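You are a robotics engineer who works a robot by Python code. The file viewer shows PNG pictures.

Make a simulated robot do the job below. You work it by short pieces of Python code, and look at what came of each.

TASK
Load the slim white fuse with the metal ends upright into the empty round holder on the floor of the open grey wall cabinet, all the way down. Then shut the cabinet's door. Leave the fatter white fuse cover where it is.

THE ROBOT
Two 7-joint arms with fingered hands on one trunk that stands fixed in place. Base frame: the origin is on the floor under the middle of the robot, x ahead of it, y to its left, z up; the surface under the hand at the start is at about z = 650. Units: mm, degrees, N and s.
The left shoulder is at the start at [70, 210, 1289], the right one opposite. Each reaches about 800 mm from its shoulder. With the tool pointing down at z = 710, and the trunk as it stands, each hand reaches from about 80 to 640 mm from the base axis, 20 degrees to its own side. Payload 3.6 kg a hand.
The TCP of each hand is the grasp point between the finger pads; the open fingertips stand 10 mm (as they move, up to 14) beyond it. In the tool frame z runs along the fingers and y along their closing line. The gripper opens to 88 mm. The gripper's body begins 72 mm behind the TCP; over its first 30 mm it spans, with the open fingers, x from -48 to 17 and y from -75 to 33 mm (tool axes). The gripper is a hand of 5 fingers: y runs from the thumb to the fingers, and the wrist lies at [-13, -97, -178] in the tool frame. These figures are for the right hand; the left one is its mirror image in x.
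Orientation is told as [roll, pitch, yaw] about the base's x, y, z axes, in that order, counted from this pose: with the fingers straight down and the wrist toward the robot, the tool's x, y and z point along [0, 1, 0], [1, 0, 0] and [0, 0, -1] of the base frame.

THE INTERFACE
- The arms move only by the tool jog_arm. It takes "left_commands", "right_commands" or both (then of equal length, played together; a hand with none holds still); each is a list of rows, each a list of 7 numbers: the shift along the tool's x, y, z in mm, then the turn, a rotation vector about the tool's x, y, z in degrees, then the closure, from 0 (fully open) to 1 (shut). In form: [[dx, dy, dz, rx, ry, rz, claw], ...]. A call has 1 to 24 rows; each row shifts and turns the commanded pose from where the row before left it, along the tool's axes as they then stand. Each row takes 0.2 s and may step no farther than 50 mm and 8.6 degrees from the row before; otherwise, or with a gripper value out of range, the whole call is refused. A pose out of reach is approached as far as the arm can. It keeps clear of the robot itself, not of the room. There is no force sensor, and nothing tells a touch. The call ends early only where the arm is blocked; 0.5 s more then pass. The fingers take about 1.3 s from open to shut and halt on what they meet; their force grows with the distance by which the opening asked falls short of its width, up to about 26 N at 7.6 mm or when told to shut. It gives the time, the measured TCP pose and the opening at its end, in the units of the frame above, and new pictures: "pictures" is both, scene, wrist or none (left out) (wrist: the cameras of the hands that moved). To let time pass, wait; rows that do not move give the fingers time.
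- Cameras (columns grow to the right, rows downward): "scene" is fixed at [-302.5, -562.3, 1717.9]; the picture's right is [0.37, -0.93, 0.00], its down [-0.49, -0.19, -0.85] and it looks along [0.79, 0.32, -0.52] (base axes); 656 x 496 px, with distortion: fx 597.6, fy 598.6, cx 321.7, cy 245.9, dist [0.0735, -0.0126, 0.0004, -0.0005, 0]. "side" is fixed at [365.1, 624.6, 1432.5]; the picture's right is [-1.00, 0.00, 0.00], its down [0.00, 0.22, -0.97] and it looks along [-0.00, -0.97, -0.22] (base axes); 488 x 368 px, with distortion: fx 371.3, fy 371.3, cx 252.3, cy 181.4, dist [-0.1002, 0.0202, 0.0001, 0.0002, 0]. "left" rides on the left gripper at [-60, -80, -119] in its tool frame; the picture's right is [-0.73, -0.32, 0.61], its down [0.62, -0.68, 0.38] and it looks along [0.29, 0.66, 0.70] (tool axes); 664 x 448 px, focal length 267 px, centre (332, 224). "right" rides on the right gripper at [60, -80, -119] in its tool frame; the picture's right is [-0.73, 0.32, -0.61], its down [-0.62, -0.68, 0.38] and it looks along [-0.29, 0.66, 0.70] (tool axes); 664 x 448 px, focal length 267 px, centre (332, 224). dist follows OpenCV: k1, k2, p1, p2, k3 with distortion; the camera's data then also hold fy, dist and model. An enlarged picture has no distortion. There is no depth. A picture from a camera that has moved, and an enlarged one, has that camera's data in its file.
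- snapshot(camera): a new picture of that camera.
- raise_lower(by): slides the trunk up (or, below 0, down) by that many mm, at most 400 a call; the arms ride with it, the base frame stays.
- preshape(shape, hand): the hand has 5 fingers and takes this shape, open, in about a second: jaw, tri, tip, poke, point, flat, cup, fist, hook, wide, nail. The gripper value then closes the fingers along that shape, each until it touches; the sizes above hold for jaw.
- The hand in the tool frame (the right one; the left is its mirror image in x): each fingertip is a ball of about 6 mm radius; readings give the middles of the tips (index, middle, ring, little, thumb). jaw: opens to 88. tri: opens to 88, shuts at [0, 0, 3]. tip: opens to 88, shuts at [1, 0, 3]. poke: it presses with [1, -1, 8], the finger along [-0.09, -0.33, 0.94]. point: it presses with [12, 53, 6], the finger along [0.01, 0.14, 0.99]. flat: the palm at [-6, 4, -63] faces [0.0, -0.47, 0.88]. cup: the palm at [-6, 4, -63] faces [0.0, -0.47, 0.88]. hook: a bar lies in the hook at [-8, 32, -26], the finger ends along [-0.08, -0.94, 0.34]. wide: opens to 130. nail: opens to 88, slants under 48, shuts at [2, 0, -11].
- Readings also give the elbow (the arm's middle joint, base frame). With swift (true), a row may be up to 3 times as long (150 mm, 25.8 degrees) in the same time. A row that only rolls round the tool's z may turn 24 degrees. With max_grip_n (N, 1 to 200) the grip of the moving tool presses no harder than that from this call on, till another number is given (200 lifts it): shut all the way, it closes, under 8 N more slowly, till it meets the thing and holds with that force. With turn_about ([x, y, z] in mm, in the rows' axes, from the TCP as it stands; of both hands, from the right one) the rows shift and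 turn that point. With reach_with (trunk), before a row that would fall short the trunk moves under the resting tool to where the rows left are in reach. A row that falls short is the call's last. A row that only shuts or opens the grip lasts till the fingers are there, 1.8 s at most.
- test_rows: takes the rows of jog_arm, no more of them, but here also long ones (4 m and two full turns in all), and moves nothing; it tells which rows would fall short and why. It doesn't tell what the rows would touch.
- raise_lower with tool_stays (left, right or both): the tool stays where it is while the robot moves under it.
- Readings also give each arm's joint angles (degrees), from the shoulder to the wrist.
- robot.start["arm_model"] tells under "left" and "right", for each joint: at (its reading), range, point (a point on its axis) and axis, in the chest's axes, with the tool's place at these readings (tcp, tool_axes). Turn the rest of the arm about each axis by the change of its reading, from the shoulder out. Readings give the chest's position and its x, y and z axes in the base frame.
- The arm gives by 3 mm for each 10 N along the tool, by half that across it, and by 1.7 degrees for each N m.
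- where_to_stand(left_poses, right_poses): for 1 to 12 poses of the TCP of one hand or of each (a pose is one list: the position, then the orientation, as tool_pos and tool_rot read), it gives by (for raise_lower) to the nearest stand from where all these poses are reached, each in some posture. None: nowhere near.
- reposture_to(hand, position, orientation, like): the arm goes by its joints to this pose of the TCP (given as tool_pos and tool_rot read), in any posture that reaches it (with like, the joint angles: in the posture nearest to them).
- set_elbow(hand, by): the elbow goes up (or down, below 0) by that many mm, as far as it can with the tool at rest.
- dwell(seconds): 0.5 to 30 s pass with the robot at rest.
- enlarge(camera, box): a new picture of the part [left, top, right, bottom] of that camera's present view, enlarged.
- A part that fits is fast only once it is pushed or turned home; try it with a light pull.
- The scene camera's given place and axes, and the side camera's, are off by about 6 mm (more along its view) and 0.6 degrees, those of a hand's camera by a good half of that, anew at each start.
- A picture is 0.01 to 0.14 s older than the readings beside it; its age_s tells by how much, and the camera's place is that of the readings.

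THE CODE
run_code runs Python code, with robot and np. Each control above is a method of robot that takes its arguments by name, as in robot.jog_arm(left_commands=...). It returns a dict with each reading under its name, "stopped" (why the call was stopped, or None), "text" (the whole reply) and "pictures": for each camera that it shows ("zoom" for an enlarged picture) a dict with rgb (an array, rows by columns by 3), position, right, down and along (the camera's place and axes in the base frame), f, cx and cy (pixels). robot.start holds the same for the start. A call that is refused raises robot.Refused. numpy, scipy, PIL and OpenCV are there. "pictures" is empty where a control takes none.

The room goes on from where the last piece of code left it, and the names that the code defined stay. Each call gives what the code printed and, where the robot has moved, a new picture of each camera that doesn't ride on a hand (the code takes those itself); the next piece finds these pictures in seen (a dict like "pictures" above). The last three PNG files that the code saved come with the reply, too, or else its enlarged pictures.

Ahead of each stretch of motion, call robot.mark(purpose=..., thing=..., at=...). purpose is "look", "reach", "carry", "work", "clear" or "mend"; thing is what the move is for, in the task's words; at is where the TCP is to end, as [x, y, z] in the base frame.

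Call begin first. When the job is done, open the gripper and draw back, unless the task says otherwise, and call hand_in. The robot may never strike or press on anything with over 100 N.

Request:
begin()

```text
The code runs in /workdir/runs/start0.
time: 0.0
left_tool_pos: [410.4, -31.6, 1447.2]
left_tool_rot: [0.1, 0.2, 0.0]
left_width: 87.9
left_shape: jaw
left_fingertips: [[-4.7, 49.5, 1.4], [9.4, 50.5, 3.0], [22.6, 49.6, 0.0], [36.2, 47.7, -16.1], [0.7, -50.7, 1.0]]
left_joint angles: [159.1, 11.2, -109.3, 87.5, -57.6, 80.8, -111.8]
left_elbow: [186.9, 242.7, 1569.8]
right_tool_pos: [324.6, -477.2, 1397.0]
right_tool_rot: [0.0, 0.1, 0.1]
right_width: 87.8
right_shape: jaw
right_fingertips: [[4.6, 48.9, 1.9], [-9.1, 50.4, 3.1], [-22.9, 50.5, 0.6], [-36.4, 47.9, -16.2], [-0.7, -50.7, 0.1]]
right_joint angles: [44.6, 123.5, -13.3, 100.4, 122.2, -80.8, 1.5]
right_elbow: [-24.2, -469.8, 1428.1]
trunk travel left (down, up): [-825.0, 115.0]
chest position: [2.8, -2.4, 1290.1]
chest axes: [[1.0, 0.0, -0.0012], [0.0, 1.0, 0.0016], [0.0012, -0.0016, 1.0]]
at 0 s; pictures: scene, side
```

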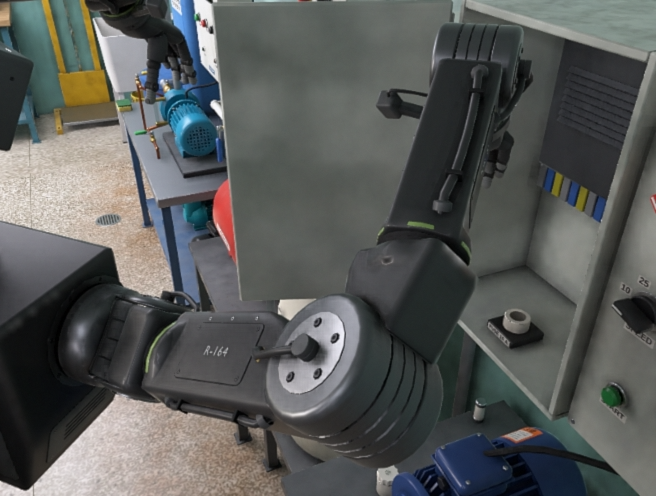

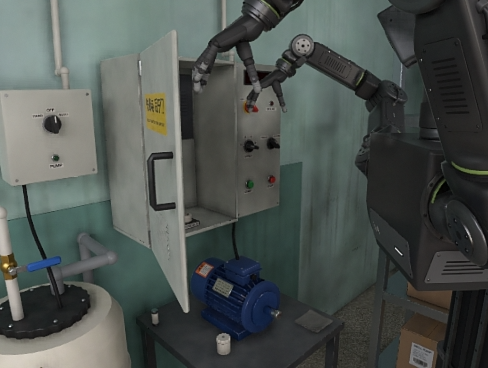

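```python
import numpy as np, cv2, json
from PIL import Image
print(robot.start.keys())
print(robot.start['arm_model'])
for k,v in robot.start['pictures'].items():
    print(k,{a:b for a,b in v.items() if a!='rgb'})
def save(p,name,scale=1):
    im=Image.fromarray(np.asarray(p['rgb']).astype(np.uint8))
    if scale!=1: im=im.resize((int(im.width*scale),int(im.height*scale)),Image.LANCZOS)
    im.save(name)
def info(p): return {a:b for a,b in p.items() if a!='rgb'}
Z={}
def zoom(cam,box,name):
    r=robot.enlarge(camera=cam,box=box)
    p=r['pictures']['zoom']; Z[name]=p; save(p,name+'.png'); print(name,p['rgb'].shape,info(p)); return p
zoom('scene',[440,280,580,385],'z1')
zoom('scene',[360,380,520,496],'z2')
zoom('side',[130,280,260,368],'z3')
```

```text
dict_keys(['stopped', 'text', 'time', 'left_tool_pos', 'left_tool_rot', 'left_width', 'left_shape', 'left_fingertips', 'left_joint angles', 'left_elbow', 'right_tool_pos', 'right_tool_rot', 'right_width', 'right_shape', 'right_fingertips', 'right_joint angles', 'right_elbow', 'trunk travel left (down, up)', 'chest position', 'chest axes', 'pictures', 'arm_model'])
{'left': {'at': [159.1, 11.2, -109.33, 87.47, -57.61, 80.77, -111.84], 'range': [[-66.0, 170.0], [-23.0, 147.0], [-147.0, 147.0], [2.0, 144.0], [-164.0, 164.0], [-81.0, 81.0], [-172.0, 172.0]], 'point': [[68.5, 144.5, 0.0], [68.5, 212.4, -0.1], [100.6, 230.4, 84.2], [186.4, 245.5, 282.6], [232.4, 167.0, 318.1], [309.5, -14.4, 337.0], [342.7, -14.5, 293.2]], 'axis': [[0.0, -1.0, 0.0016], [-0.9346, 0.0006, 0.3556], [-0.3488, -0.1958, -0.9165], [0.859, 0.3241, -0.3962], [-0.3897, 0.916, -0.0955], [0.7405, 0.3733, 0.5588], [-0.603, 0.0019, 0.7978]], 'slides': [False, False, False, False, False, False, False], 'tcp': [406.7, -27.4, 159.4], 'tool_axes': [[0.0, 1.0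, -0.0023], [1.0, 0.0, 0.0015], [0.0015, -0.0023, -1.0]]}, 'right': {'at': [44.58, 123.48, -13.31, 100.45, 122.19, -80.78, 1.52], 'range': [[-66.0, 170.0], [-23.0, 147.0], [-147.0, 147.0], [2.0, 144.0], [-164.0, 164.0], [-81.0, 81.0], [-172.0, 172.0]], 'point': [[68.5, -140.3, 0.5], [68.5, -208.2, 0.6], [32.8, -284.9, 36.8], [-26.4, -467.5, 137.3], [49.3, -489.5, 195.0], [224.3, -484.2, 287.5], [257.4, -484.3, 243.6]], 'axis': [[0.0, -1.0, 0.0016], [-0.7115, -0.0011, -0.7027], [-0.3877, -0.8334, 0.3939], [-0.4066, 0.5381, 0.7384], [0.8839, 0.0271, 0.467], [0.0209, -0.9996, 0.0184], [0.6028, -0.0021, -0.7979]], 'slides': [False, False, False, False, False, False, False], 'tcp': [321.4, -472.0, 109.7], 'tool_axes': [[0.0003, 1.0, -0.0024], [1.0, -0.0003, 0.0013], [0.0013, -0.0024, -1.0]]}}
scene {'position': array([-302.5, -562.3, 1717.9]), 'right': array([ 0.3697, -0.9292,  0.    ]), 'down': array([-0.4852, -0.193 , -0.8528]), 'along': array([ 0.7924,  0.3153, -0.5222]), 'f': 597.6, 'cx': 321.7, 'cy': 245.9, 'fy': 598.6, 'dist': array([ 0.0735, -0.0126,  0.0004, -0.0005,  0.    ]), 'model': 'radial', 'age_s': 0.099}
right {'position': array([ 245.5, -416.6, 1515.3]), 'right': array([ 0.3241, -0.7262,  0.6062]), 'down': array([-0.6812, -0.6239, -0.3832]), 'along': array([ 0.6565, -0.2887, -0.6969]), 'f': 267.3, 'cx': 332.0, 'cy': 224.0, 'age_s': 0.036}
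left {'position': array([ 331. ,  -92.4, 1566.7]), 'right': array([-0.3236, -0.7255, -0.6074]), 'down': array([-0.6826,  0.6236, -0.381 ]), 'along': array([ 0.6551,  0.2913, -0.6971]), 'f': 267.3, 'cx': 332.0, 'cy': 224.0, 'age_s': 0.034}
side {'position': array([ 365.1,  624.6, 1432.5]), 'right': array([-1.    ,  0.0031,  0.    ]), 'down': array([ 7.000e-04,  2.231e-01, -9.748e-01]), 'along': array([-0.003 , -0.9748, -0.2231]), 'f': 371.3, 'cx': 252.3, 'cy': 181.4, 'fy': 371.3, 'dist': array([-1.002e-01,  2.020e-02,  1.000e-04,  2.000e-04,  0.000e+00]), 'model': 'radial', 'age_s': 0.052}
z1 (502, 656, 3) {'position': array([-302.5, -562.3, 1717.9]), 'right': array([ 0.3697, -0.9292,  0.    ]), 'down': array([-0.4852, -0.193 , -0.8528]), 'along': array([ 0.7924,  0.3153, -0.5222]), 'f': 2850.5, 'cx': -560.8, 'cy': -158.3, 'age_s': 0.099}
z2 (502, 656, 3) {'position': array([-302.5, -562.3, 1717.9]), 'right': array([ 0.3697, -0.9292,  0.    ]), 'down': array([-0.4852, -0.193 , -0.8528]), 'along': array([ 0.7924,  0.3153, -0.5222]), 'f': 2476.5, 'cx': -156.9, 'cy': -534.4, 'age_s': 0.099}
z3 (372, 488, 3) {'position': array([ 365.1,  624.6, 1432.5]), 'right': array([-1.    ,  0.0031,  0.    ]), 'down': array([ 7.000e-04,  2.231e-01, -9.748e-01]), 'along': array([-0.003 , -0.9748, -0.2231]), 'f': 1344.2, 'cx': 459.3, 'cy': -343.9, 'age_s': 0.052}
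at 0 s; pictures: z1.png, z2.png, z3.png
```

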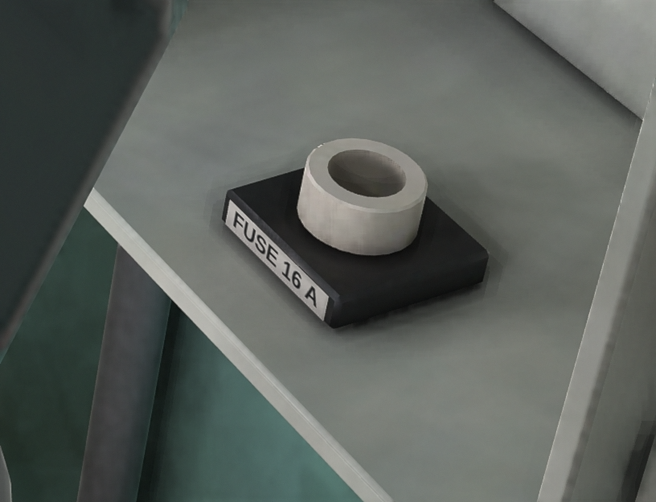

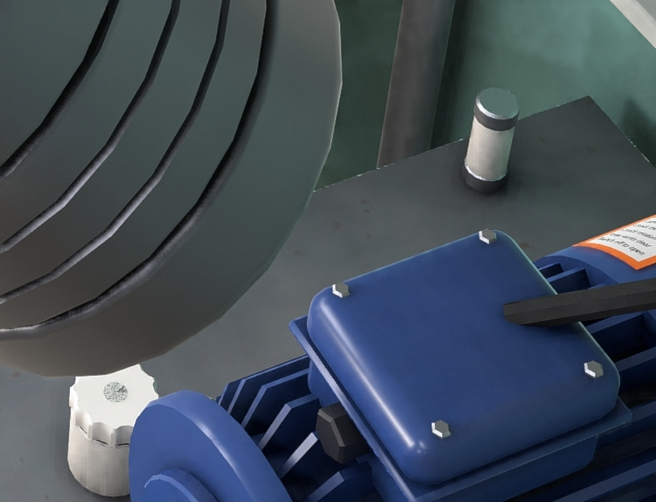

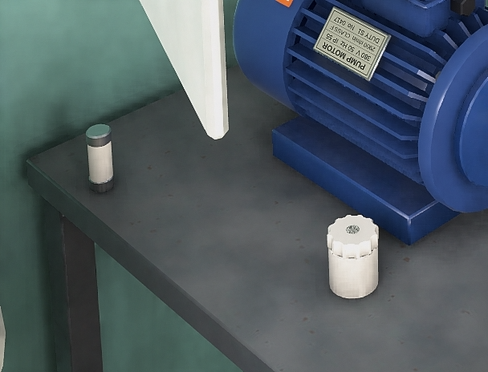

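```python
zoom('side',[90,20,290,320],'z4')
for c in ['left','right']:
    r=robot.snapshot(camera=c); p=r['pictures'][c]; Z[c+'0']=p; save(p,c+'0.png',1.5); print(info(p))
```

```text
z4 (372, 488, 3) {'position': array([ 365.1,  624.6, 1432.5]), 'right': array([-1.    ,  0.0031,  0.    ]), 'down': array([ 7.000e-04,  2.231e-01, -9.748e-01]), 'along': array([-0.003 , -0.9748, -0.2231]), 'f': 444.5, 'cx': 321.9, 'cy': 200.8, 'age_s': 0.052}
{'position': array([ 331. ,  -92.4, 1566.7]), 'right': array([-0.3236, -0.7255, -0.6074]), 'down': array([-0.6826,  0.6236, -0.381 ]), 'along': array([ 0.6551,  0.2913, -0.6971]), 'f': 267.3, 'cx': 332.0, 'cy': 224.0, 'age_s': 0.034}
{'position': array([ 245.5, -416.6, 1515.3]), 'right': array([ 0.3241, -0.7262,  0.6062]), 'down': array([-0.6812, -0.6239, -0.3832]), 'along': array([ 0.6565, -0.2887, -0.6969]), 'f': 267.3, 'cx': 332.0, 'cy': 224.0, 'age_s': 0.036}
at 0 s; pictures: z4.png, left0.png, right0.png
```

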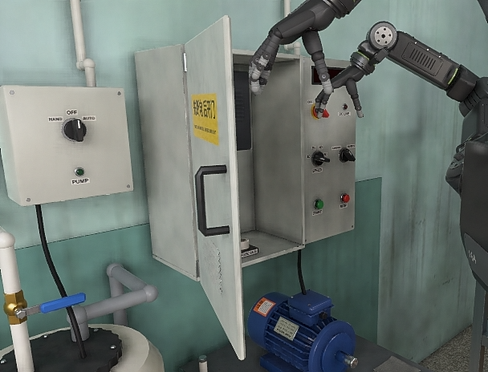

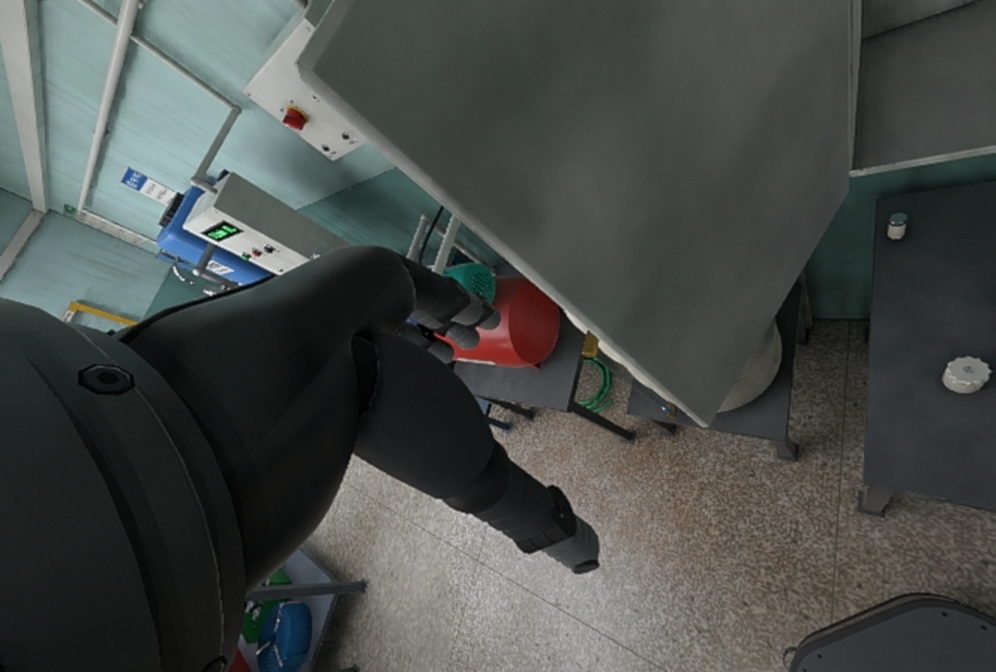

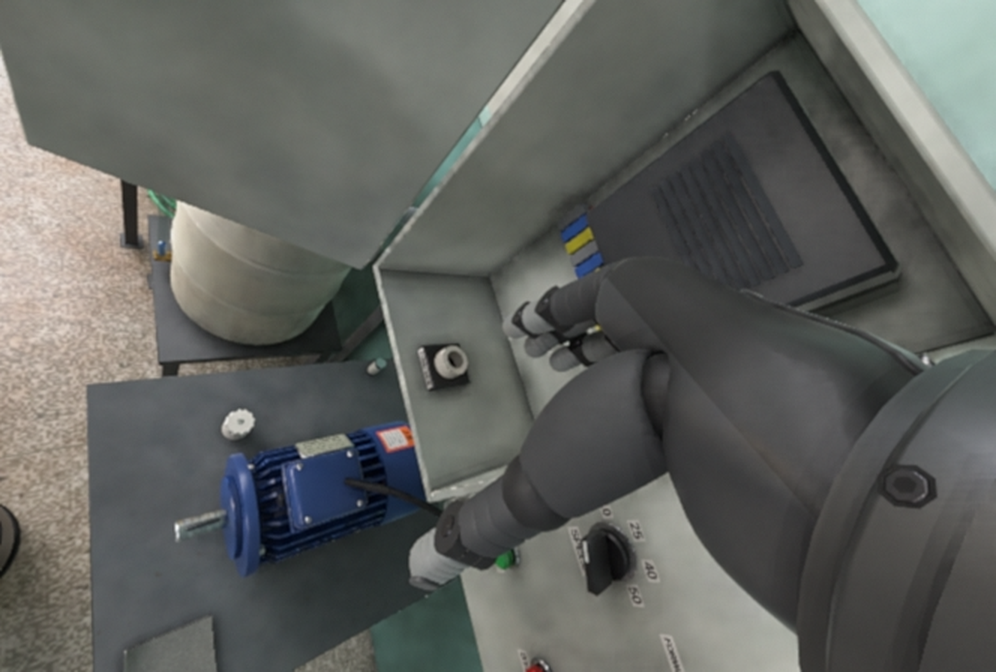

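```python
zoom('right',[230,200,340,274],'r1')
zoom('left',[560,100,664,170],'l1')
zoom('side',[160,185,240,245],'s1')
```

```text
r1 (448, 664, 3) {'position': array([ 245.5, -416.6, 1515.3]), 'right': array([ 0.3241, -0.7262,  0.6062]), 'down': array([-0.6812, -0.6239, -0.3832]), 'along': array([ 0.6565, -0.2887, -0.6969]), 'f': 1613.5, 'cx': 615.7, 'cy': 145.5, 'age_s': 0.036}
l1 (448, 664, 3) {'position': array([ 331. ,  -92.4, 1566.7]), 'right': array([-0.3236, -0.7255, -0.6074]), 'down': array([-0.6826,  0.6236, -0.381 ]), 'along': array([ 0.6551,  0.2913, -0.6971]), 'f': 1706.6, 'cx': -1455.7, 'cy': 792.2, 'age_s': 0.034}
s1 (372, 488, 3) {'position': array([ 365.1,  624.6, 1432.5]), 'right': array([-1.    ,  0.0031,  0.    ]), 'down': array([ 7.000e-04,  2.231e-01, -9.748e-01]), 'along': array([-0.003 , -0.9748, -0.2231]), 'f': 2240.0, 'cx': 562.0, 'cy': -18.4, 'age_s': 0.052}
at 0 s; pictures: r1.png, l1.png, s1.png
```

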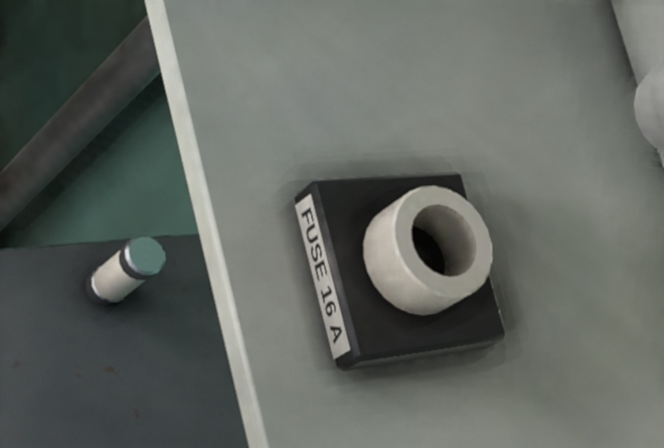

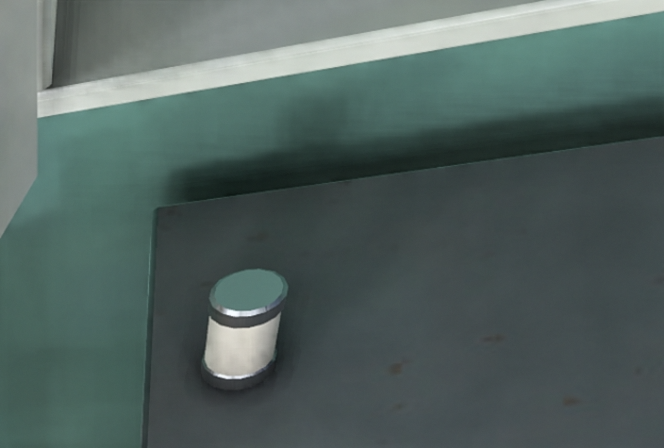

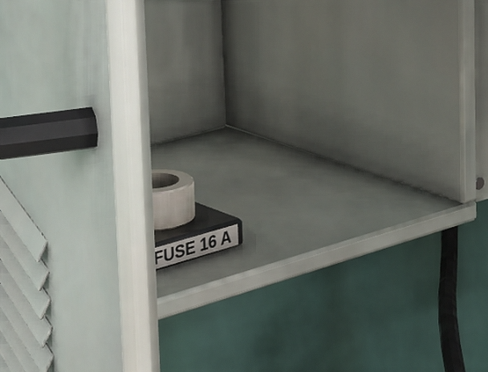

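```python
Z['scene0']=robot.start['pictures']['scene']; Z['side0']=robot.start['pictures']['side']
def ray(p,u,v):
    if isinstance(p,str): p=Z[p]
    x=(u-p['cx'])/p['f']; y=(v-p['cy'])/p.get('fy',p['f'])
    if p.get('dist') is not None:
        x,y=cv2.undistortPoints(np.array([[[x,y]]],float),np.eye(3),np.array(p['dist'],float))[0,0]
    d=np.array(p['right'])*x+np.array(p['down'])*y+np.array(p['along'])
    return np.array(p['position'],float),d/np.linalg.norm(d)
def tri(obs,pr=True):
    A=np.zeros((3,3));b=np.zeros(3);R=[ray(*o) for o in obs]
    for o,d in R:
        M=np.eye(3)-np.outer(d,d);A+=M;b+=M@o
    X=np.linalg.solve(A,b)
    res=[np.linalg.norm(np.cross(X-o,d)) for o,d in R]
    if pr: print(np.round(X,1),np.round(res,1))
    return X
def onz(p,u,v,z):
    o,d=ray(p,u,v); return o+d*(z-o[2])/d[2]
def proj(p,X):
    if isinstance(p,str): p=Z[p]
    q=np.array(X,float)-p['position']; x=q@p['right'];y=q@p['down'];z=q@p['along']
    x/=z;y/=z
    if p.get('dist') is not None:
        k=p['dist'];r2=x*x+y*y;s=1+k[0]*r2+k[1]*r2*r2
        x,y=x*s+2*k[2]*x*y+k[3]*(r2+2*x*x),y*s+k[2]*(r2+2*y*y)+2*k[3]*x*y
    return np.array([p['cx']+p['f']*x,p['cy']+p.get('fy',p['f'])*y])
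print('fuse top');tri([('z2',496,102),('z3',98,131),('r1',145,256),('l1',249,290)])
print('fuse bottom');tri([('z2',484,178),('z3',102,184),('r1',105,286),('l1',238,368)])
print('holder top');tri([('z1',366,173),('r1',444,240),('s1',160,181)])
print('cover top');tri([('z2',116,391),('z3',353,230),('left0',968/1.5,371/1.5),('right0',240/1.5,422/1.5)])
print('table corner');tri([('z2',588,96),('z3',27,160),('l1',157,208)])
print('floor front right');tri([('scene0',553,419),('s1',474,204),('right0',428/1.5,497/1.5)])
print('floor back left');tri([('scene0',526,265),('right0',490/1.5,276/1.5)])
print('door bottom free');tri([('scene0',241,300),('z3',219,138),('left0',706/1.5,425/1.5),('right0',29/1.5,144/1.5)])
print('door top free');tri([('scene0',215,3),('z4',226,16),('left0',305/1.5,66/1.5)])
print('door bottom hinge');tri([('z4',199,281),('left0',848/1.5,190/1.5),('right0',368/1.5,268/1.5)])
print('floor front left');tri([('left0',850/1.5,173/1.5),('right0',376/1.5,266/1.5)])
zoom('side',[130,140,200,220],'s2')
zoom('side',[130,20,290,140],'s3')
zoom('scene',[440,0,656,170],'c3')
```

```text
fuse top
[ 711.4 -528.8  714.4] [16.3 11.4  8.3  4.3]
fuse bottom
[ 711.4 -528.8  657. ] [16.4 11.3  8.1  3.9]
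holder top
[ 590.8 -566.8 1054.4] [13.4  4.6  9.9]
cover top
[ 459.6 -389.   709. ] [16.9 12.7  3.4  6.7]
table corner
[ 801.4 -578.8  651.5] [14.9 13.4  2.9]
floor front right
[ 418.6 -640.8 1012.1] [11.4  6.7  6.7]
floor back left
[ 826.1 -562.5 1022.1] [10.6 10.6]
door bottom free
[ 503.7  -61.7 1006.1] [16.7 11.5  3.6  7.4]
door top free
[ 505.4  -67.7 1552. ] [9.1 2.9 7.7]
door bottom hinge
[ 657.5 -385.7 1001.8] [3.  4.5 2. ]
floor front left
[ 654.8 -392.4 1025.9] [2.1 2.1]
s2 (372, 488, 3) {'position': array([ 365.1,  624.6, 1432.5]), 'right': array([-1.    ,  0.0031,  0.    ]), 'down': array([ 7.000e-04,  2.231e-01, -9.748e-01]), 'along': array([-0.003 , -0.9748, -0.2231]), 'f': 1707.5, 'cx': 649.1, 'cy': 192.5, 'age_s': 0.052}
s3 (372, 488, 3) {'position': array([ 365.1,  624.6, 1432.5]), 'right': array([-1.    ,  0.0031,  0.    ]), 'down': array([ 7.000e-04,  2.231e-01, -9.748e-01]), 'along': array([-0.003 , -0.9748, -0.2231]), 'f': 1101.0, 'cx': 373.8, 'cy': 494.3, 'age_s': 0.052}
c3 (502, 656, 3) {'position': array([-302.5, -562.3, 1717.9]), 'right': array([ 0.3697, -0.9292,  0.    ]), 'down': array([-0.4852, -0.193 , -0.8528]), 'along': array([ 0.7924,  0.3153, -0.5222]), 'f': 1784.8, 'cx': -325.3, 'cy': 723.3, 'age_s': 0.099}
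at 0 s; pictures: s2.png, s3.png, c3.png
```

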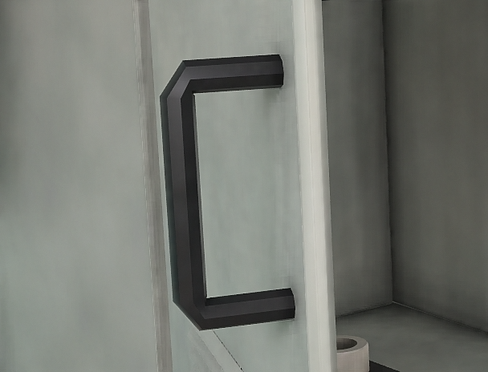

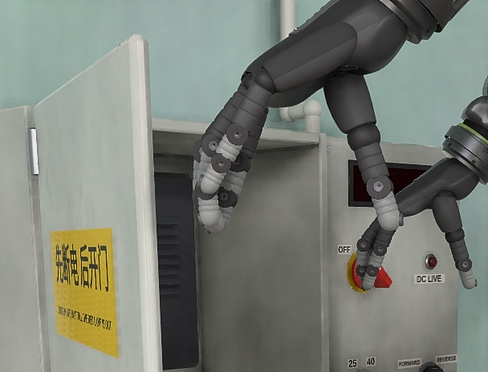

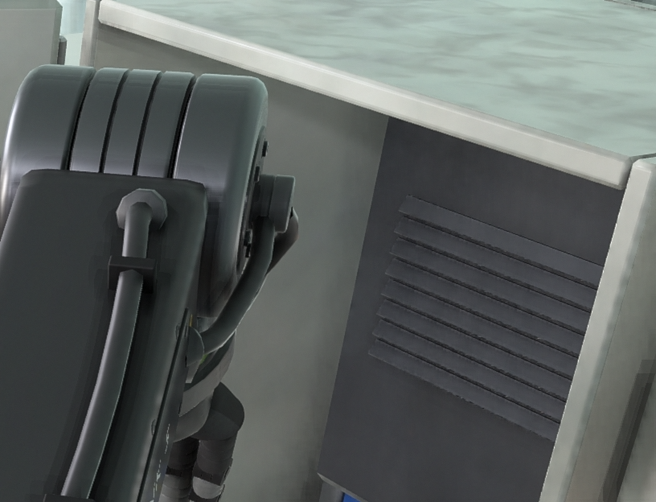

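```python
zoom('right',[90,245,300,395],'r2')
zoom('side',[180,250,340,368],'s4')
zoom('scene',[380,400,600,496],'c4')
```

```text
r2 (448, 664, 3) {'position': array([ 245.5, -416.6, 1515.3]), 'right': array([ 0.3241, -0.7262,  0.6062]), 'down': array([-0.6812, -0.6239, -0.3832]), 'along': array([ 0.6565, -0.2887, -0.6969]), 'f': 798.3, 'cx': 741.2, 'cy': -62.7, 'age_s': 0.036}
s4 (372, 488, 3) {'position': array([ 365.1,  624.6, 1432.5]), 'right': array([-1.    ,  0.0031,  0.    ]), 'down': array([ 7.000e-04,  2.231e-01, -9.748e-01]), 'along': array([-0.003 , -0.9748, -0.2231]), 'f': 1099.3, 'cx': 220.3, 'cy': -200.6, 'age_s': 0.052}
c4 (502, 656, 3) {'position': array([-302.5, -562.3, 1717.9]), 'right': array([ 0.3697, -0.9292,  0.    ]), 'down': array([-0.4852, -0.193 , -0.8528]), 'along': array([ 0.7924,  0.3153, -0.5222]), 'f': 1818.1, 'cx': -175.3, 'cy': -262.7, 'age_s': 0.099}
at 0 s; pictures: r2.png, s4.png, c4.png
```

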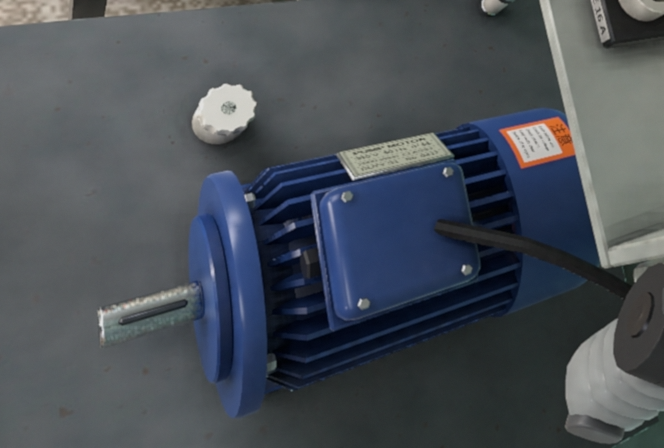

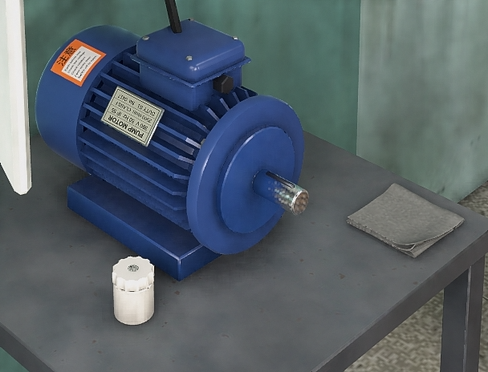

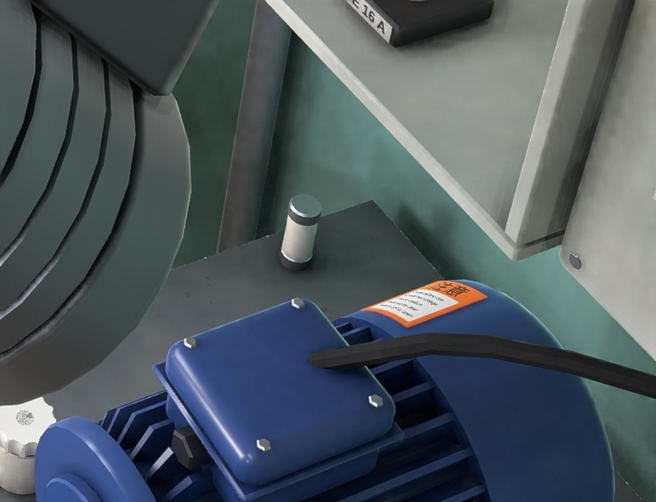

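```python
from scipy.optimize import least_squares
from scipy.spatial.transform import Rotation as Rot
CAM={'z1':'scene','z2':'scene','c3':'scene','c4':'scene','scene0':'scene','z3':'side','z4':'side','s1':'side','s2':'side','s3':'side','s4':'side','side0':'side','r1':'right','r2':'right','right0':'right','l1':'left','left0':'left'}
OBS={
'fuse_top':[('z2',496.5,102),('z3',98,131),('r1',145,256),('l1',249,290)],
'holder':[('z1',366,173),('r1',444,240),('s1',160,181)],
'cover':[('z2',116,391),('z3',353,230),('left0',968/1.5,371/1.5),('r2',229,108)],
'tcorner':[('z2',588,96),('z3',27,160),('l1',157,208)],
'b1':[('z2',340,289),('r2',347,197),('s4',189,58)],
'b2':[('z2',487,235),('r2',448,171),('s4',146,38)],
'b3':[('z2',593,368),('r2',467,269)],
'b4':[('z2',440,428),('r2',364,303),('s4',235,38)],
'lab_rt':[('z1',327,296),('r1',350,349),('s1',237,225)],
'lab_rb':[('z1',324,319),('r1',334,359),('s1',238,243)],
'lab_lt':[('z1',229,200),('r1',310,194)],
'doorb':[('scene0',241,300),('z3',219,138),('left0',706/1.5,425/1.5),('right0',29/1.5,144/1.5)],
'doort':[('scene0',215,3),('s3',138,36),('left0',305/1.5,66/1.5)],
'fr':[('c4',517,258),('s1',475,219),('r2',607,267)],
'bl':[('scene0',526,265),('right0',490/1.5,276/1.5)],
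'shaft':[('r2',102,327),('s4',300,203)],
}
def campose(p,c):
    # c: 6 offsets in the camera's own axes
    R=np.array([p['right'],p['down'],p['along']],float).T
    U,_,Vt=np.linalg.svd(R);R=U@Vt
    R2=R@Rot.from_rotvec(np.radians(c[3:])).as_matrix()
    q=dict(p);q['position']=np.array(p['position'])+R@c[:3];q['right'],q['down'],q['along']=R2.T
    return q
CN=['scene','side','left','right']
def ba(extra=None,pr=True):
    names=list(OBS)
    X0=np.array([tri(OBS[n],False) for n in names])
    def f(x):
        C=dict(zip(CN,x[:24].reshape(4,6)));P=dict(zip(names,x[24:].reshape(-1,3)));r=[]
        for c in CN:
            s=np.array([4,4,7,.4,.4,.4]) if c in('scene','side') else np.array([2.3,2.3,3.5,.25,.25,.25])
            r+=list(C[c]/s)
        cp={}
        for n in names:
            for (k,u,v) in OBS[n]:
                if k not in cp: cp[k]=campose(Z[k],C[CAM[k]])
                sig=1.2 if k.endswith('0') else (2.0 if n in('fr','doorb','doort','shaft','tcorner') else 1.2)
                r+=list((proj(cp[k],P[n])-[u,v])/sig)
        if extra: r+=extra(P,C)
        return np.array(r)
    s=least_squares(f,np.r_[np.zeros(24),X0.ravel()],loss='soft_l1',f_scale=1.5)
    C=dict(zip(CN,s.x[:24].reshape(4,6)));P=dict(zip(names,s.x[24:].reshape(-1,3)))
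    cov=np.linalg.inv(s.jac.T@s.jac);sd=np.sqrt(np.diag(cov))[24:].reshape(-1,3)
    if pr:
        for c in CN: print(c,np.round(C[c],2))
        for i,n in enumerate(names):
            print(n,np.round(P[n],1),'sd',np.round(sd[i],1),[tuple(np.round(proj(campose(Z[k],C[CAM[k]]),P[n])-[u,v],1).tolist()) for k,u,v in OBS[n]])
    return C,P
C,P=ba(lambda P,C:[(P['tcorner'][2]-650)/3])
def cz(k): return campose(Z[k],C[CAM[k]])
def T(obs): return tri([(cz(k),u,v) for k,u,v in obs])
print('fuse bottom');T([('z2',484,178),('z3',102,184),('r1',105,286),('l1',238,368)])
print('floor front left');T([('left0',850/1.5,173/1.5),('right0',376/1.5,266/1.5)])
print('door hinge bottom');T([('z4',199,281),('left0',848/1.5,190/1.5),('right0',368/1.5,268/1.5)])
print('table near left',onz(cz('right0'),88/1.5,385/1.5,650),onz(cz('left0'),862/1.5,485/1.5,650),'near right',onz(cz('side0'),343,322,650))
```

```text
scene [ 0.73  1.66 -5.5  -0.65 -0.59 -0.26]
side [-2.35  0.41  8.9   0.2  -0.16  0.06]
left [-1.27  0.22 -1.82 -0.19 -0.16  0.25]
right [-0.73 -0.04  1.15 -0.05  0.38  0.03]
fuse_top [ 709.9 -528.7  711.4] sd [4.2 3.9 3. ] [(0.0, -0.0), (0.6, 0.0), (0.9, -0.3), (-0.0, 0.6)]
holder [ 591.  -566.4 1052.2] sd [3.3 3.  2.3] [(-0.3, -0.0), (-0.5, 1.4), (-3.2, -1.3)]
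cover [ 459.  -390.5  704.5] sd [3.5 3.4 3. ] [(-0.6, 0.3), (-0.9, -0.3), (0.3, -1.0), (0.1, 0.4)]
tcorner [ 796.1 -574.2  650.1] sd [4.7 4.2 2.9] [(-0.6, 0.2), (0.4, 0.8), (0.0, -0.8)]
b1 [ 401.2 -493.5  890.5] sd [3.1 3.  2.6] [(0.3, -0.1), (-0.3, -0.3), (0.5, 0.3)]
b2 [ 452.4 -544.3  890.4] sd [3.2 3.2 2.6] [(-0.2, -0.2), (0.4, 0.7), (-0.2, 0.4)]
b3 [ 401.9 -595.2  889.5] sd [3.3 3.2 2.9] [(-0.0, 0.0), (0.0, 0.0)]
b4 [ 350.8 -544.2  889.9] sd [3.  3.1 2.6] [(0.3, -0.4), (-0.3, 0.3), (0.1, 0.6)]
lab_rt [ 546.6 -562.6 1027. ] sd [3.1 3.  2.2] [(0.8, -0.1), (-0.5, -0.7), (0.8, 0.2)]
lab_rb [ 546.2 -562.9 1016.2] sd [3.1 3.  2.2] [(-0.3, 0.2), (1.0, -0.6), (1.2, 0.6)]
lab_lt [ 588.5 -520.5 1027. ] sd [3.5 2.9 2.6] [(0.2, -0.1), (-0.2, -0.0)]
doorb [ 502.3  -59.6 1001.7] sd [2.9 3.  2.4] [(0.1, 0.7), (0.1, -0.4), (-0.6, 0.5), (0.3, -0.2)]
doort [ 503.   -61.8 1548.4] sd [2.8 2.3 2.1] [(-0.6, 0.2), (-0.2, 0.7), (-0.1, -0.2)]
fr [ 419.1 -645.6 1003. ] sd [3.1 3.2 2.5] [(0.2, 1.1), (-0.5, -1.3), (-0.9, -0.9)]
bl [ 835.5 -561.9 1006.7] sd [15.4  4.1 10.7] [(0.1, -0.1), (-0.2, 0.0)]
shaft [ 284.2 -426.4  757. ] sd [3.3 3.4 3.8] [(-0.2, 0.3), (-0.7, -0.1)]
fuse bottom
[ 710.  -528.7  653.9] [1.6 0.9 1.7 1. ]
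floor front left
[ 660.5 -394.6 1017.9] [0.8 0.8]
door hinge bottom
[ 658.4 -386.2 1003.6] [6.1 7.5 1.9]
table near left [ 403.14445832 -181.52174754  650.        ] [ 399.29644692 -176.06852682  650.        ] near right [  42.30515006 -547.65010208  650.        ]
at 0 s; pictures: none, as the robot has not moved
```

```python
AM=robot.start['arm_model']
R0=np.array([[0,1,0],[1,0,0],[0,0,-1]],float).T
def rpy2R(r): return Rot.from_euler('xyz',r,degrees=True).as_matrix()@R0
def R2rpy(R): return Rot.from_matrix(R@R0.T).as_euler('xyz',degrees=True)
def fk(hand,q,chest):
    m=AM[hand];Rr=np.eye(3);t=np.zeros(3);pts=[]
    for i in range(7):
        p=np.array(m['point'][i]);a=np.array(m['axis'][i]);a=a/np.linalg.norm(a)
        pts.append(Rr@p+t)
        Ri=Rot.from_rotvec(a*np.radians(q[i]-m['at'][i])).as_matrix()
        t=Rr@(p-Ri@p)+t;Rr=Rr@Ri
    ch=np.array(chest)
    return Rr@np.array(m['tcp'])+t+ch,Rr@np.array(m['tool_axes']).T,np.array(pts)+ch
def ik(hand,pos,R,chest,q0,w=0.02,qref=None):
    m=AM[hand];lo,hi=np.array(m['range']).T
    qref=q0 if qref is None else qref
    def f(q):
        p,Rq,_=fk(hand,q,chest)
        return np.r_[p-pos,200*Rot.from_matrix(Rq@R.T).as_rotvec(),w*(q-qref)]
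    s=least_squares(f,np.clip(q0,lo+.01,hi-.01),bounds=(lo,hi))
    return s.x,np.linalg.norm(s.fun[:6])
an=np.radians(-44.8);nv=np.array([np.cos(an),np.sin(an),0]);tv=np.array([-np.sin(an),np.cos(an),0]);zv=np.array([0,0,1.])
def toC(X): X=np.array(X,float);return np.stack([X@nv,X@tv,X@zv],-1)
def frC(n,t,z): return n*nv+t*tv+z*zv
for k in P: print(k,np.round(toC(P[k])))
# motor outline
def onn(p,u,v,axis,val):
    o,d=ray(p,u,v); return o+d*(val-o@axis)/(d@axis)
print('flange top/left', np.round(toC(onn(cz('s4'),262,96,tv,-102))), np.round(toC(onz(cz('r2'),222,172,757))),np.round(toC(onz(cz('r2'),240,416,757))))
print('body left', np.round(toC(onz(cz('r2'),470,122,757))),np.round(toC(onz(cz('r2'),550,108,757))))
print('base', np.round(toC(onz(cz('s4'),180,280,650))),np.round(toC(onz(cz('s4'),67,205,650))))
print('cab top', np.round(toC(onn(cz('c3'),100,25,nv,750))),np.round(toC(onn(cz('c3'),625,188,nv,750))))
def sideR(yaw,th):
    y=np.radians(yaw);t=np.radians(th)
    h=np.array([np.cos(y),np.sin(y),0]);z=h*np.cos(t)-zv*np.sin(t);x=h*np.sin(t)+zv*np.cos(t)
    return np.array([x,np.cross(z,x),z]).T
FUSE=np.array([709.9,-528.7,696.])
for th in (35,45,55):
  for yaw in (-20,-5,10):
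    R=sideR(yaw,th)
    print(th,yaw,np.round(R2rpy(R),1),robot.where_to_stand(right_poses=[list(FUSE)+list(R2rpy(R))])['text'][:200])
```

```text
fuse_top [876. 125. 711.]
holder [ 818.   15. 1052.]
cover [601.  46. 705.]
tcorner [970. 154. 650.]
b1 [632. -67. 891.]
b2 [705. -67. 890.]
b3 [ 705. -139.  889.]
b4 [ 632. -139.  890.]
lab_rt [ 784.  -14. 1027.]
lab_rb [ 784.  -15. 1016.]
lab_lt [ 784.   45. 1027.]
doorb [ 398.  312. 1002.]
doort [ 400.  311. 1548.]
fr [ 752. -163. 1003.]
bl [ 989.  190. 1007.]
shaft [ 502. -102.  757.]
flange top/left [ 556. -102.  861.] [582. -14. 757.] [ 575. -190.  757.]
body left [784. -15. 757.] [869. -18. 757.]
base [607. -26. 650.] [809. -26. 650.]
cab top [ 750.  179. 1537.] [ 750. -151. 1539.]
35 -20 [  55.    0. -110.] by: -500.0
35 -5 [ 55.   0. -95.] by: -500.0
35 10 [ 55.   0. -80.] by: -500.0
45 -20 [  45.   -0. -110.] by: None
45 -5 [ 45.   0. -95.] by: -400.0
45 10 [ 45.   0. -80.] by: -400.0
55 -20 [  35.    0. -110.] by: None
55 -5 [ 35.   0. -95.] by: None
55 10 [ 35.   0. -80.] by: -400.0
at 0 s; pictures: scene, side
```

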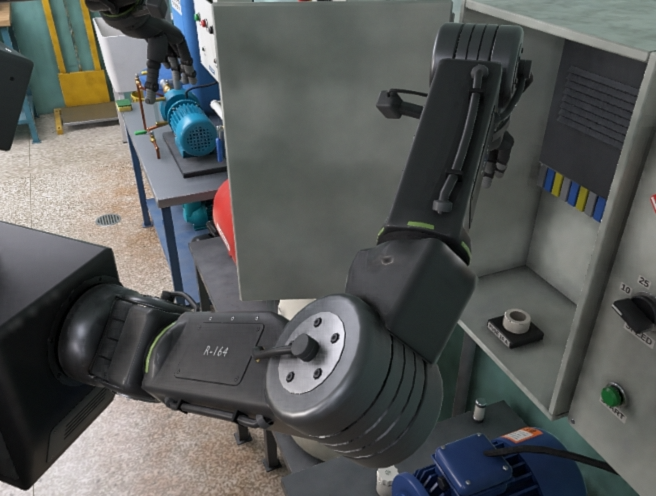

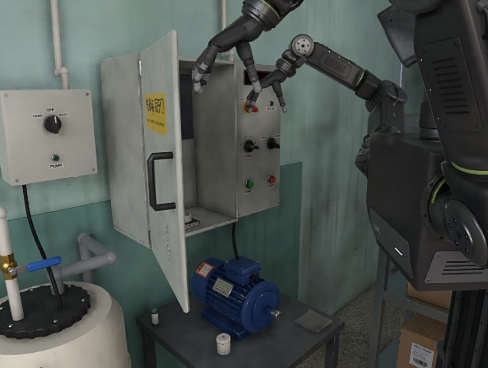

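```python
CH0=np.array(robot.start['chest position'])
qR0=np.array(robot.start['right_joint angles']);qL0=np.array(robot.start['left_joint angles'])
def sdbox(p,lo,hi):
    c=(np.array(lo)+hi)/2;h=(np.array(hi)-lo)/2;q=np.abs(p-c)-h
    return np.linalg.norm(np.maximum(q,0),axis=-1)+np.minimum(q.max(-1),0)
def sdcyl_n(p,n0,n1,t,z,r):
    a=np.hypot(p[...,1]-t,p[...,2]-z)-r;b=np.maximum(n0-p[...,0],p[...,0]-n1)
    return np.hypot(np.maximum(a,0),np.maximum(b,0))+np.minimum(np.maximum(a,b),0)
HINGE=np.array([658.4,-386.2,0])
def sddoor(X,phi):
    d=np.array([np.cos(np.radians(phi)),np.sin(np.radians(phi)),0]);o=np.array([d[1],-d[0],0])
    q=X-HINGE;q=np.stack([q@d,q@o,q[...,2]],-1)
    return np.minimum(sdbox(q,[0,-8,1001],[364,10,1549]),sdbox(q,[300,0,1140],[340,65,1300]))
def env(X,phi=115.6):
    p=toC(X)
    return {'table':sdbox(p,[410,-365,600],[972,155,651]),
     'flange':sdcyl_n(p,555,595,-102,757,100),'motor':sdcyl_n(p,595,875,-102,757,92),'shaft':sdcyl_n(p,500,560,-102,757,15),
     'mbase':sdbox(p,[605,-180,650],[812,-22,690]),'tbox':sdbox(p,[610,-152,820],[718,-54,893]),
     'cable':sdbox(p,[690,-260,880],[860,-95,1003]),
     'cover':sdbox(p,[578,23,650],[624,69,706]),
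     'floor':sdbox(p,[748,-165,1002],[995,192,1016]),'lwall':sdbox(p,[748,178,1002],[995,192,1552]),'panel':sdbox(p,[745,-450,1002],[995,-150,1552]),
     'knobs':sdbox(p,[705,-420,1060],[750,-185,1450]),
     'top':sdbox(p,[748,-165,1536],[995,192,1552]),'back':sdbox(p,[925,-165,1150],[995,192,1552]),'wall':985-p[...,0],'door':sddoor(X,phi)}
def spheres(hand,q,chest):
    p,R,J=fk(hand,q,chest);S=[]
    for a,b,r,nm in((J[1],J[3],55,'upper'),(J[3],J[4],55,'elbow'),(J[4],J[5],45,'fore')):
        for s in np.linspace(0,1,6): S.append((a+(b-a)*s,r,nm))
    m=1 if hand=='right' else -1
    for x,r,nm in(([-13,-97,-178],48,'wrist'),([-13,-60,-130],42,'hand'),([-13,-20,-85],40,'hand'),([-13,15,-55],35,'hand'),([60,-80,-119],25,'cam')):
        S.append((p+R@(np.array(x)*[m,1,1]),r,nm))
    return S
def clear(hand,q,chest,phi=115.6,top=3):
    S=spheres(hand,q,chest);X=np.array([s[0] for s in S]);r=np.array([s[1] for s in S]);out=[]
    for k,d in env(X,phi).items():
        i=np.argmin(d-r);out.append((round(float((d-r)[i])),k,S[i][2]))
    return sorted(out)[:top]
print(np.round(fk('right',qR0,CH0)[0]),robot.start['right_tool_pos'])
for by in(-330,-380,-430):
 ch=CH0+[0,0,by]
 for th in (35,45):
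  for yaw in (-10,5,20):
    R=sideR(yaw,th)
    print('by',by,'th',th,'yaw',yaw)
    for j3 in (-60,-20,20,60):
        qq=np.array([70,40,j3,40,0,0,0.]);
        q,e=ik('right',FUSE,R,ch,qq,w=np.array([.001,.001,.05,.001,.001,.001,.001]))
        print('   ',np.round(q),round(e,1),np.round(toC(fk('right',q,ch)[2][3])),clear('right',q,ch,top=2))
```

```text
6.  48. -60.  54.  11. -40. 140.] 0.0 [ 486. -115.  849.] [(-68, 'flange', 'elbow'), (-45, 'motor', 'fore')]
    [ 43.  37. -20.  54.  -1. -42. 116.] 0.0 [459. -90. 796.] [(-63, 'flange', 'fore'), (-33, 'motor', 'fore')]
    [ 43.  18.  20.  54. -17. -38.  85.] 0.0 [426. -20. 768.] [(-20, 'flange', 'fore'), (0, 'motor', 'fore')]
    [ 56.   2.  60.  54. -29. -30.  49.] 0.0 [411.  58. 802.] [(31, 'table', 'hand'), (33, 'flange', 'fore')]
by -330 th 35 yaw 20
    [ 56.  52. -60.  50.  30. -22. 116.] 0.0 [ 487. -130.  855.] [(-73, 'flange', 'elbow'), (-59, 'motor', 'fore')]
    [ 43.  41. -20.  50.  26. -29.  87.] 0.0 [ 465. -108.  806.] [(-63, 'motor', 'fore'), (-55, 'flange', 'elbow')]
    [ 43.  23.  20.  50.  14. -36.  54.] 0.0 [440. -45. 777.] [(-54, 'flange', 'fore'), (-36, 'motor', 'fore')]
    [ 56.   9.  60.  50.  -2. -38.  21.] 0.0 [431.  29. 804.] [(-7, 'motor', 'wrist'), (-2, 'flange', 'fore')]
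by -330 th 45 yaw -10
    [ 63.  38. -60.  42.  13. -59. 135.] 0.0 [487. -55. 859.] [(-37, 'flange', 'elbow'), (-16, 'motor', 'elbow')]
    [ 53.  29. -20.  42. -13. -59. 119.] 0.0 [465. -31. 820.] [(-33, 'flange', 'elbow'), (-1, 'motor', 'elbow')]
    [ 54.  14.  20.  42. -43. -52. 103.] 0.0 [438.  20. 807.] [(14, 'flange', 'elbow'), (40, 'table', 'hand')]
    [ 63.   2.  60.  42. -76. -38.  91.] 0.0 [424.  71. 837.] [(40, 'table', 'hand'), (63, 'motor', 'hand')]
by -330 th 45 yaw 5
    [ 60.  46. -60.  49.  21. -47. 123.] 0.0 [490. -96. 859.] [(-60, 'flange', 'elbow'), (-34, 'motor', 'elbow')]
    [ 48.  35. -20.  49.   3. -50. 104.] 0.0 [467. -70. 811.] [(-55, 'flange', 'elbow'), (-30, 'motor', 'fore')]
    [ 49.  18.  20.  49. -21. -47.  79.] 0.0 [438.  -7. 790.] [(-17, 'flange', 'elbow'), (12, 'motor', 'fore')]
    [ 60.   4.  60.  49. -44. -36.  55.] 0.0 [424.  61. 823.] [(40, 'table', 'hand'), (44, 'flange', 'elbow')]
by -330 th 45 yaw 20
    [ 60.  49. -60.  48.  38. -32. 101.] 0.0 [ 491. -115.  864.] [(-67, 'flange', 'elbow'), (-45, 'motor', 'fore')]
    [ 48.  39. -20.  48.  24. -40.  80.] 0.0 [472. -91. 818.] [(-62, 'flange', 'elbow'), (-46, 'motor', 'fore')]
    [ 48.  23.  20.  48.   3. -44.  54.] 0.0 [449. -31. 794.] [(-42, 'flange', 'elbow'), (-21, 'motor', 'fore')]
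    [ 60.   9.  60.  48. -19. -41.  27.] 0.0 [439.  37. 823.] [(11, 'flange', 'elbow'), (16, 'motor', 'wrist')]
by -380 th 35 yaw -10
    [ 62.  45. -60.  56.   9. -61. 145.] 0.0 [492. -91. 814.] [(-71, 'flange', 'elbow'), (-33, 'motor', 'fore')]
    [ 49.  33. -20.  56. -13. -60. 126.] 0.0 [464. -60. 759.] [(-48, 'flange', 'elbow'), (-14, 'motor', 'fore')]
    [ 49.  13.  20.  56. -40. -51. 103.] 0.0 [426.  15. 736.] [(1, 'cover', 'fore'), (13, 'flange', 'elbow')]
    [ 62.  -3.  60.  56. -65. -34.  83.] 0.0 [404.  90. 780.] [(31, 'table', 'hand'), (40, 'cover', 'fore')]
by -380 th 35 yaw 5
    [ 60.  52. -60.  60.  16. -46. 135.] 0.0 [ 492. -129.  819.] [(-73, 'flange', 'elbow'), (-49, 'motor', 'fore')]
    [ 45.  40. -20.  60.   3. -49. 112.] 0.0 [467. -99. 759.] [(-57, 'flange', 'fore'), (-49, 'shaft', 'elbow')]
    [ 45.  18.  20.  60. -15. -46.  81.] 0.0 [431. -16. 726.] [(-18, 'flange', 'elbow'), (-7, 'cover', 'fore')]
    [ 60.   0.  60.  60. -31. -37.  47.] 0.0 [411.  73. 769.] [(22, 'cover', 'fore'), (31, 'table', 'hand')]
by -380 th 35 yaw 20
    [ 59.  56. -60.  57.  34. -29. 113.] 0.0 [ 491. -146.  825.] [(-72, 'flange', 'elbow'), (-71, 'motor', 'fore')]
    [ 45.  44. -20.  57.  27. -37.  88.] 0.0 [ 472. -120.  769.] [(-72, 'motor', 'fore'), (-62, 'flange', 'elbow')]
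    [ 45.  24.  20.  57.  12. -44.  57.] 0.0 [445. -43. 734.] [(-52, 'flange', 'fore'), (-36, 'motor', 'fore')]
    [ 59.   7.  60.  57.  -8. -45.  23.] 0.0 [432.  45. 770.] [(-7, 'motor', 'wrist'), (3, 'flange', 'fore')]
by -380 th 45 yaw -10
    [ 67.  42. -60.  49.  16. -65. 131.] 0.0 [494. -69. 828.] [(-59, 'flange', 'elbow'), (-34, 'motor', 'elbow')]
    [ 55.  31. -20.  49.  -9. -66. 115.] 0.0 [472. -39. 781.] [(-44, 'flange', 'elbow'), (-13, 'motor', 'elbow')]
    [ 55.  14.  20.  49. -40. -58.  96.] 0.0 [441.  25. 765.] [(14, 'flange', 'elbow'), (18, 'cover', 'elbow')]
    [ 67.  -0.  60.  49. -72. -42.  83.] 0.0 [421.  86. 803.] [(40, 'table', 'hand'), (62, 'cover', 'fore')]
by -380 th 45 yaw 5
    [ 64.  49. -60.  55.  25. -52. 120.] 0.0 [ 496. -108.  829.] [(-70, 'flange', 'elbow'), (-44, 'motor', 'fore')]
    [ 51.  37. -20.  55.   6. -57. 101.] 0.0 [475. -77. 775.] [(-62, 'flange', 'elbow'), (-41, 'motor', 'fore')]
    [ 51.  18.  20.  55. -20. -54.  76.] 0.0 [443.  -2. 750.] [(-18, 'flange', 'elbow'), (7, 'cover', 'elbow')]
    [ 64.   2.  60.  55. -45. -42.  51.] 0.0 [424.  75. 792.] [(40, 'table', 'hand'), (46, 'cover', 'fore')]
by -380 th 45 yaw 20
    [ 64.  53. -60.  54.  41. -39.  99.] 0.0 [ 496. -128.  834.] [(-66, 'flange', 'elbow'), (-62, 'motor', 'fore')]
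    [ 50.  42. -20.  54.  25. -47.  80.] 0.0 [ 479. -100.  781.] [(-69, 'flange', 'elbow'), (-52, 'motor', 'fore')]
    [ 50.  23.  20.  54.   2. -52.  55.] 0.0 [454. -27. 753.] [(-48, 'flange', 'elbow'), (-25, 'motor', 'fore')]
    [ 64.   7.  60.  54. -23. -48.  27.] 0.0 [439.  52. 791.] [(16, 'flange', 'elbow'), (16, 'motor', 'wrist')]
by -430 th 35 yaw -10
    [ 66.  48. -60.  60.  12. -65. 140.] 0.0 [498. -98. 785.] [(-74, 'flange', 'elbow'), (-42, 'shaft', 'upper')]
    [ 52.  35. -20.  60. -10. -66. 121.] 0.0 [473. -62. 725.] [(-56, 'flange', 'elbow'), (-17, 'motor', 'fore')]
    [ 52.  13.  20.  60. -38. -56.  97.] 0.0 [433.  22. 701.] [(-16, 'cover', 'fore'), (-5, 'table', 'upper')]
    [ 66.  -4.  60.  60. -64. -38.  77.] 0.0 [405. 102. 751.] [(31, 'table', 'hand'), (34, 'cover', 'fore')]
by -430 th 35 yaw 5
    [ 64.  55. -60.  64.  21. -50. 130.] 0.0 [ 496. -136.  789.] [(-73, 'flange', 'elbow'), (-53, 'motor', 'fore')]
    [ 48.  42. -20.  64.   7. -55. 108.] 0.0 [ 476. -102.  725.] [(-61, 'flange', 'elbow'), (-39, 'motor', 'fore')]
    [ 48.  18.  20.  64. -14. -53.  78.] 0.0 [440. -10. 690.] [(-26, 'cover', 'fore'), (-16, 'table', 'upper')]
    [ 64.  -1.  60.  64. -34. -42.  45.] 0.0 [415.  86. 742.] [(14, 'cover', 'fore'), (31, 'table', 'hand')]
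by -430 th 35 yaw 20
    [ 64.  58. -60.  61.  39. -35. 108.] 0.0 [ 495. -155.  795.] [(-81, 'motor', 'fore'), (-69, 'flange', 'elbow')]
    [ 48.  46. -20.  61.  29. -44.  87.] 0.0 [ 479. -125.  735.] [(-75, 'motor', 'fore'), (-69, 'flange', 'elbow')]
    [ 48.  24.  20.  61.  10. -52.  57.] 0.0 [453. -38. 697.] [(-47, 'flange', 'elbow'), (-32, 'motor', 'fore')]
    [ 64.   6.  60.  61. -13. -51.  24.] 0.0 [436.  58. 742.] [(-7, 'motor', 'wrist'), (3, 'cover', 'fore')]
by -430 th 45 yaw -10
    [ 71.  44. -60.  53.  19. -70. 128.] 0.0 [500. -75. 798.] [(-66, 'flange', 'elbow'), (-42, 'motor', 'elbow')]
    [ 59.  32. -20.  53.  -7. -71. 111.] 0.0 [479. -40. 747.] [(-47, 'flange', 'elbow'), (-19, 'motor', 'elbow')]
    [ 59.  14.  20.  53. -39. -63.  91.] 0.0 [446.  31. 731.] [(-2, 'cover', 'elbow'), (19, 'flange', 'elbow')]
    [ 71.  -1.  60.  53. -72. -47.  77.] 0.0 [422.  96. 776.] [(40, 'table', 'hand'), (53, 'cover', 'fore')]
by -430 th 45 yaw 5
    [ 69.  51. -60.  59.  28. -58. 116.] 0.0 [ 501. -114.  799.] [(-67, 'flange', 'elbow'), (-55, 'motor', 'fore')]
    [ 55.  39. -20.  59.   8. -63.  98.] 0.0 [482. -78. 742.] [(-69, 'flange', 'elbow'), (-44, 'motor', 'fore')]
    [ 55.  18.  20.  58. -20. -61.  73.] 0.0 [451.   5. 717.] [(-13, 'flange', 'elbow'), (-12, 'cover', 'elbow')]
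    [ 69.   1.  60.  58. -47. -48.  48.] 0.0 [426.  86. 765.] [(35, 'cover', 'fore'), (40, 'table', 'hand')]
by -430 th 45 yaw 20
    [ 69.  55. -60.  57.  43. -45.  96.] 0.0 [ 500. -134.  803.] [(-70, 'flange', 'elbow'), (-66, 'motor', 'fore')]
    [ 54.  43. -20.  57.  26. -54.  79.] 0.0 [ 486. -102.  748.] [(-74, 'flange', 'elbow'), (-59, 'shaft', 'elbow')]
    [ 54.  23.  20.  57.   1. -59.  54.] 0.0 [462. -21. 720.] [(-47, 'flange', 'elbow'), (-23, 'motor', 'fore')]
    [ 69.   6.  60.  57. -27. -53.  27.] 0.0 [443.  62. 765.] [(16, 'motor', 'wrist'), (18, 'cover', 'elbow')]
at 0 s; pictures: none, as the robot has not moved
```

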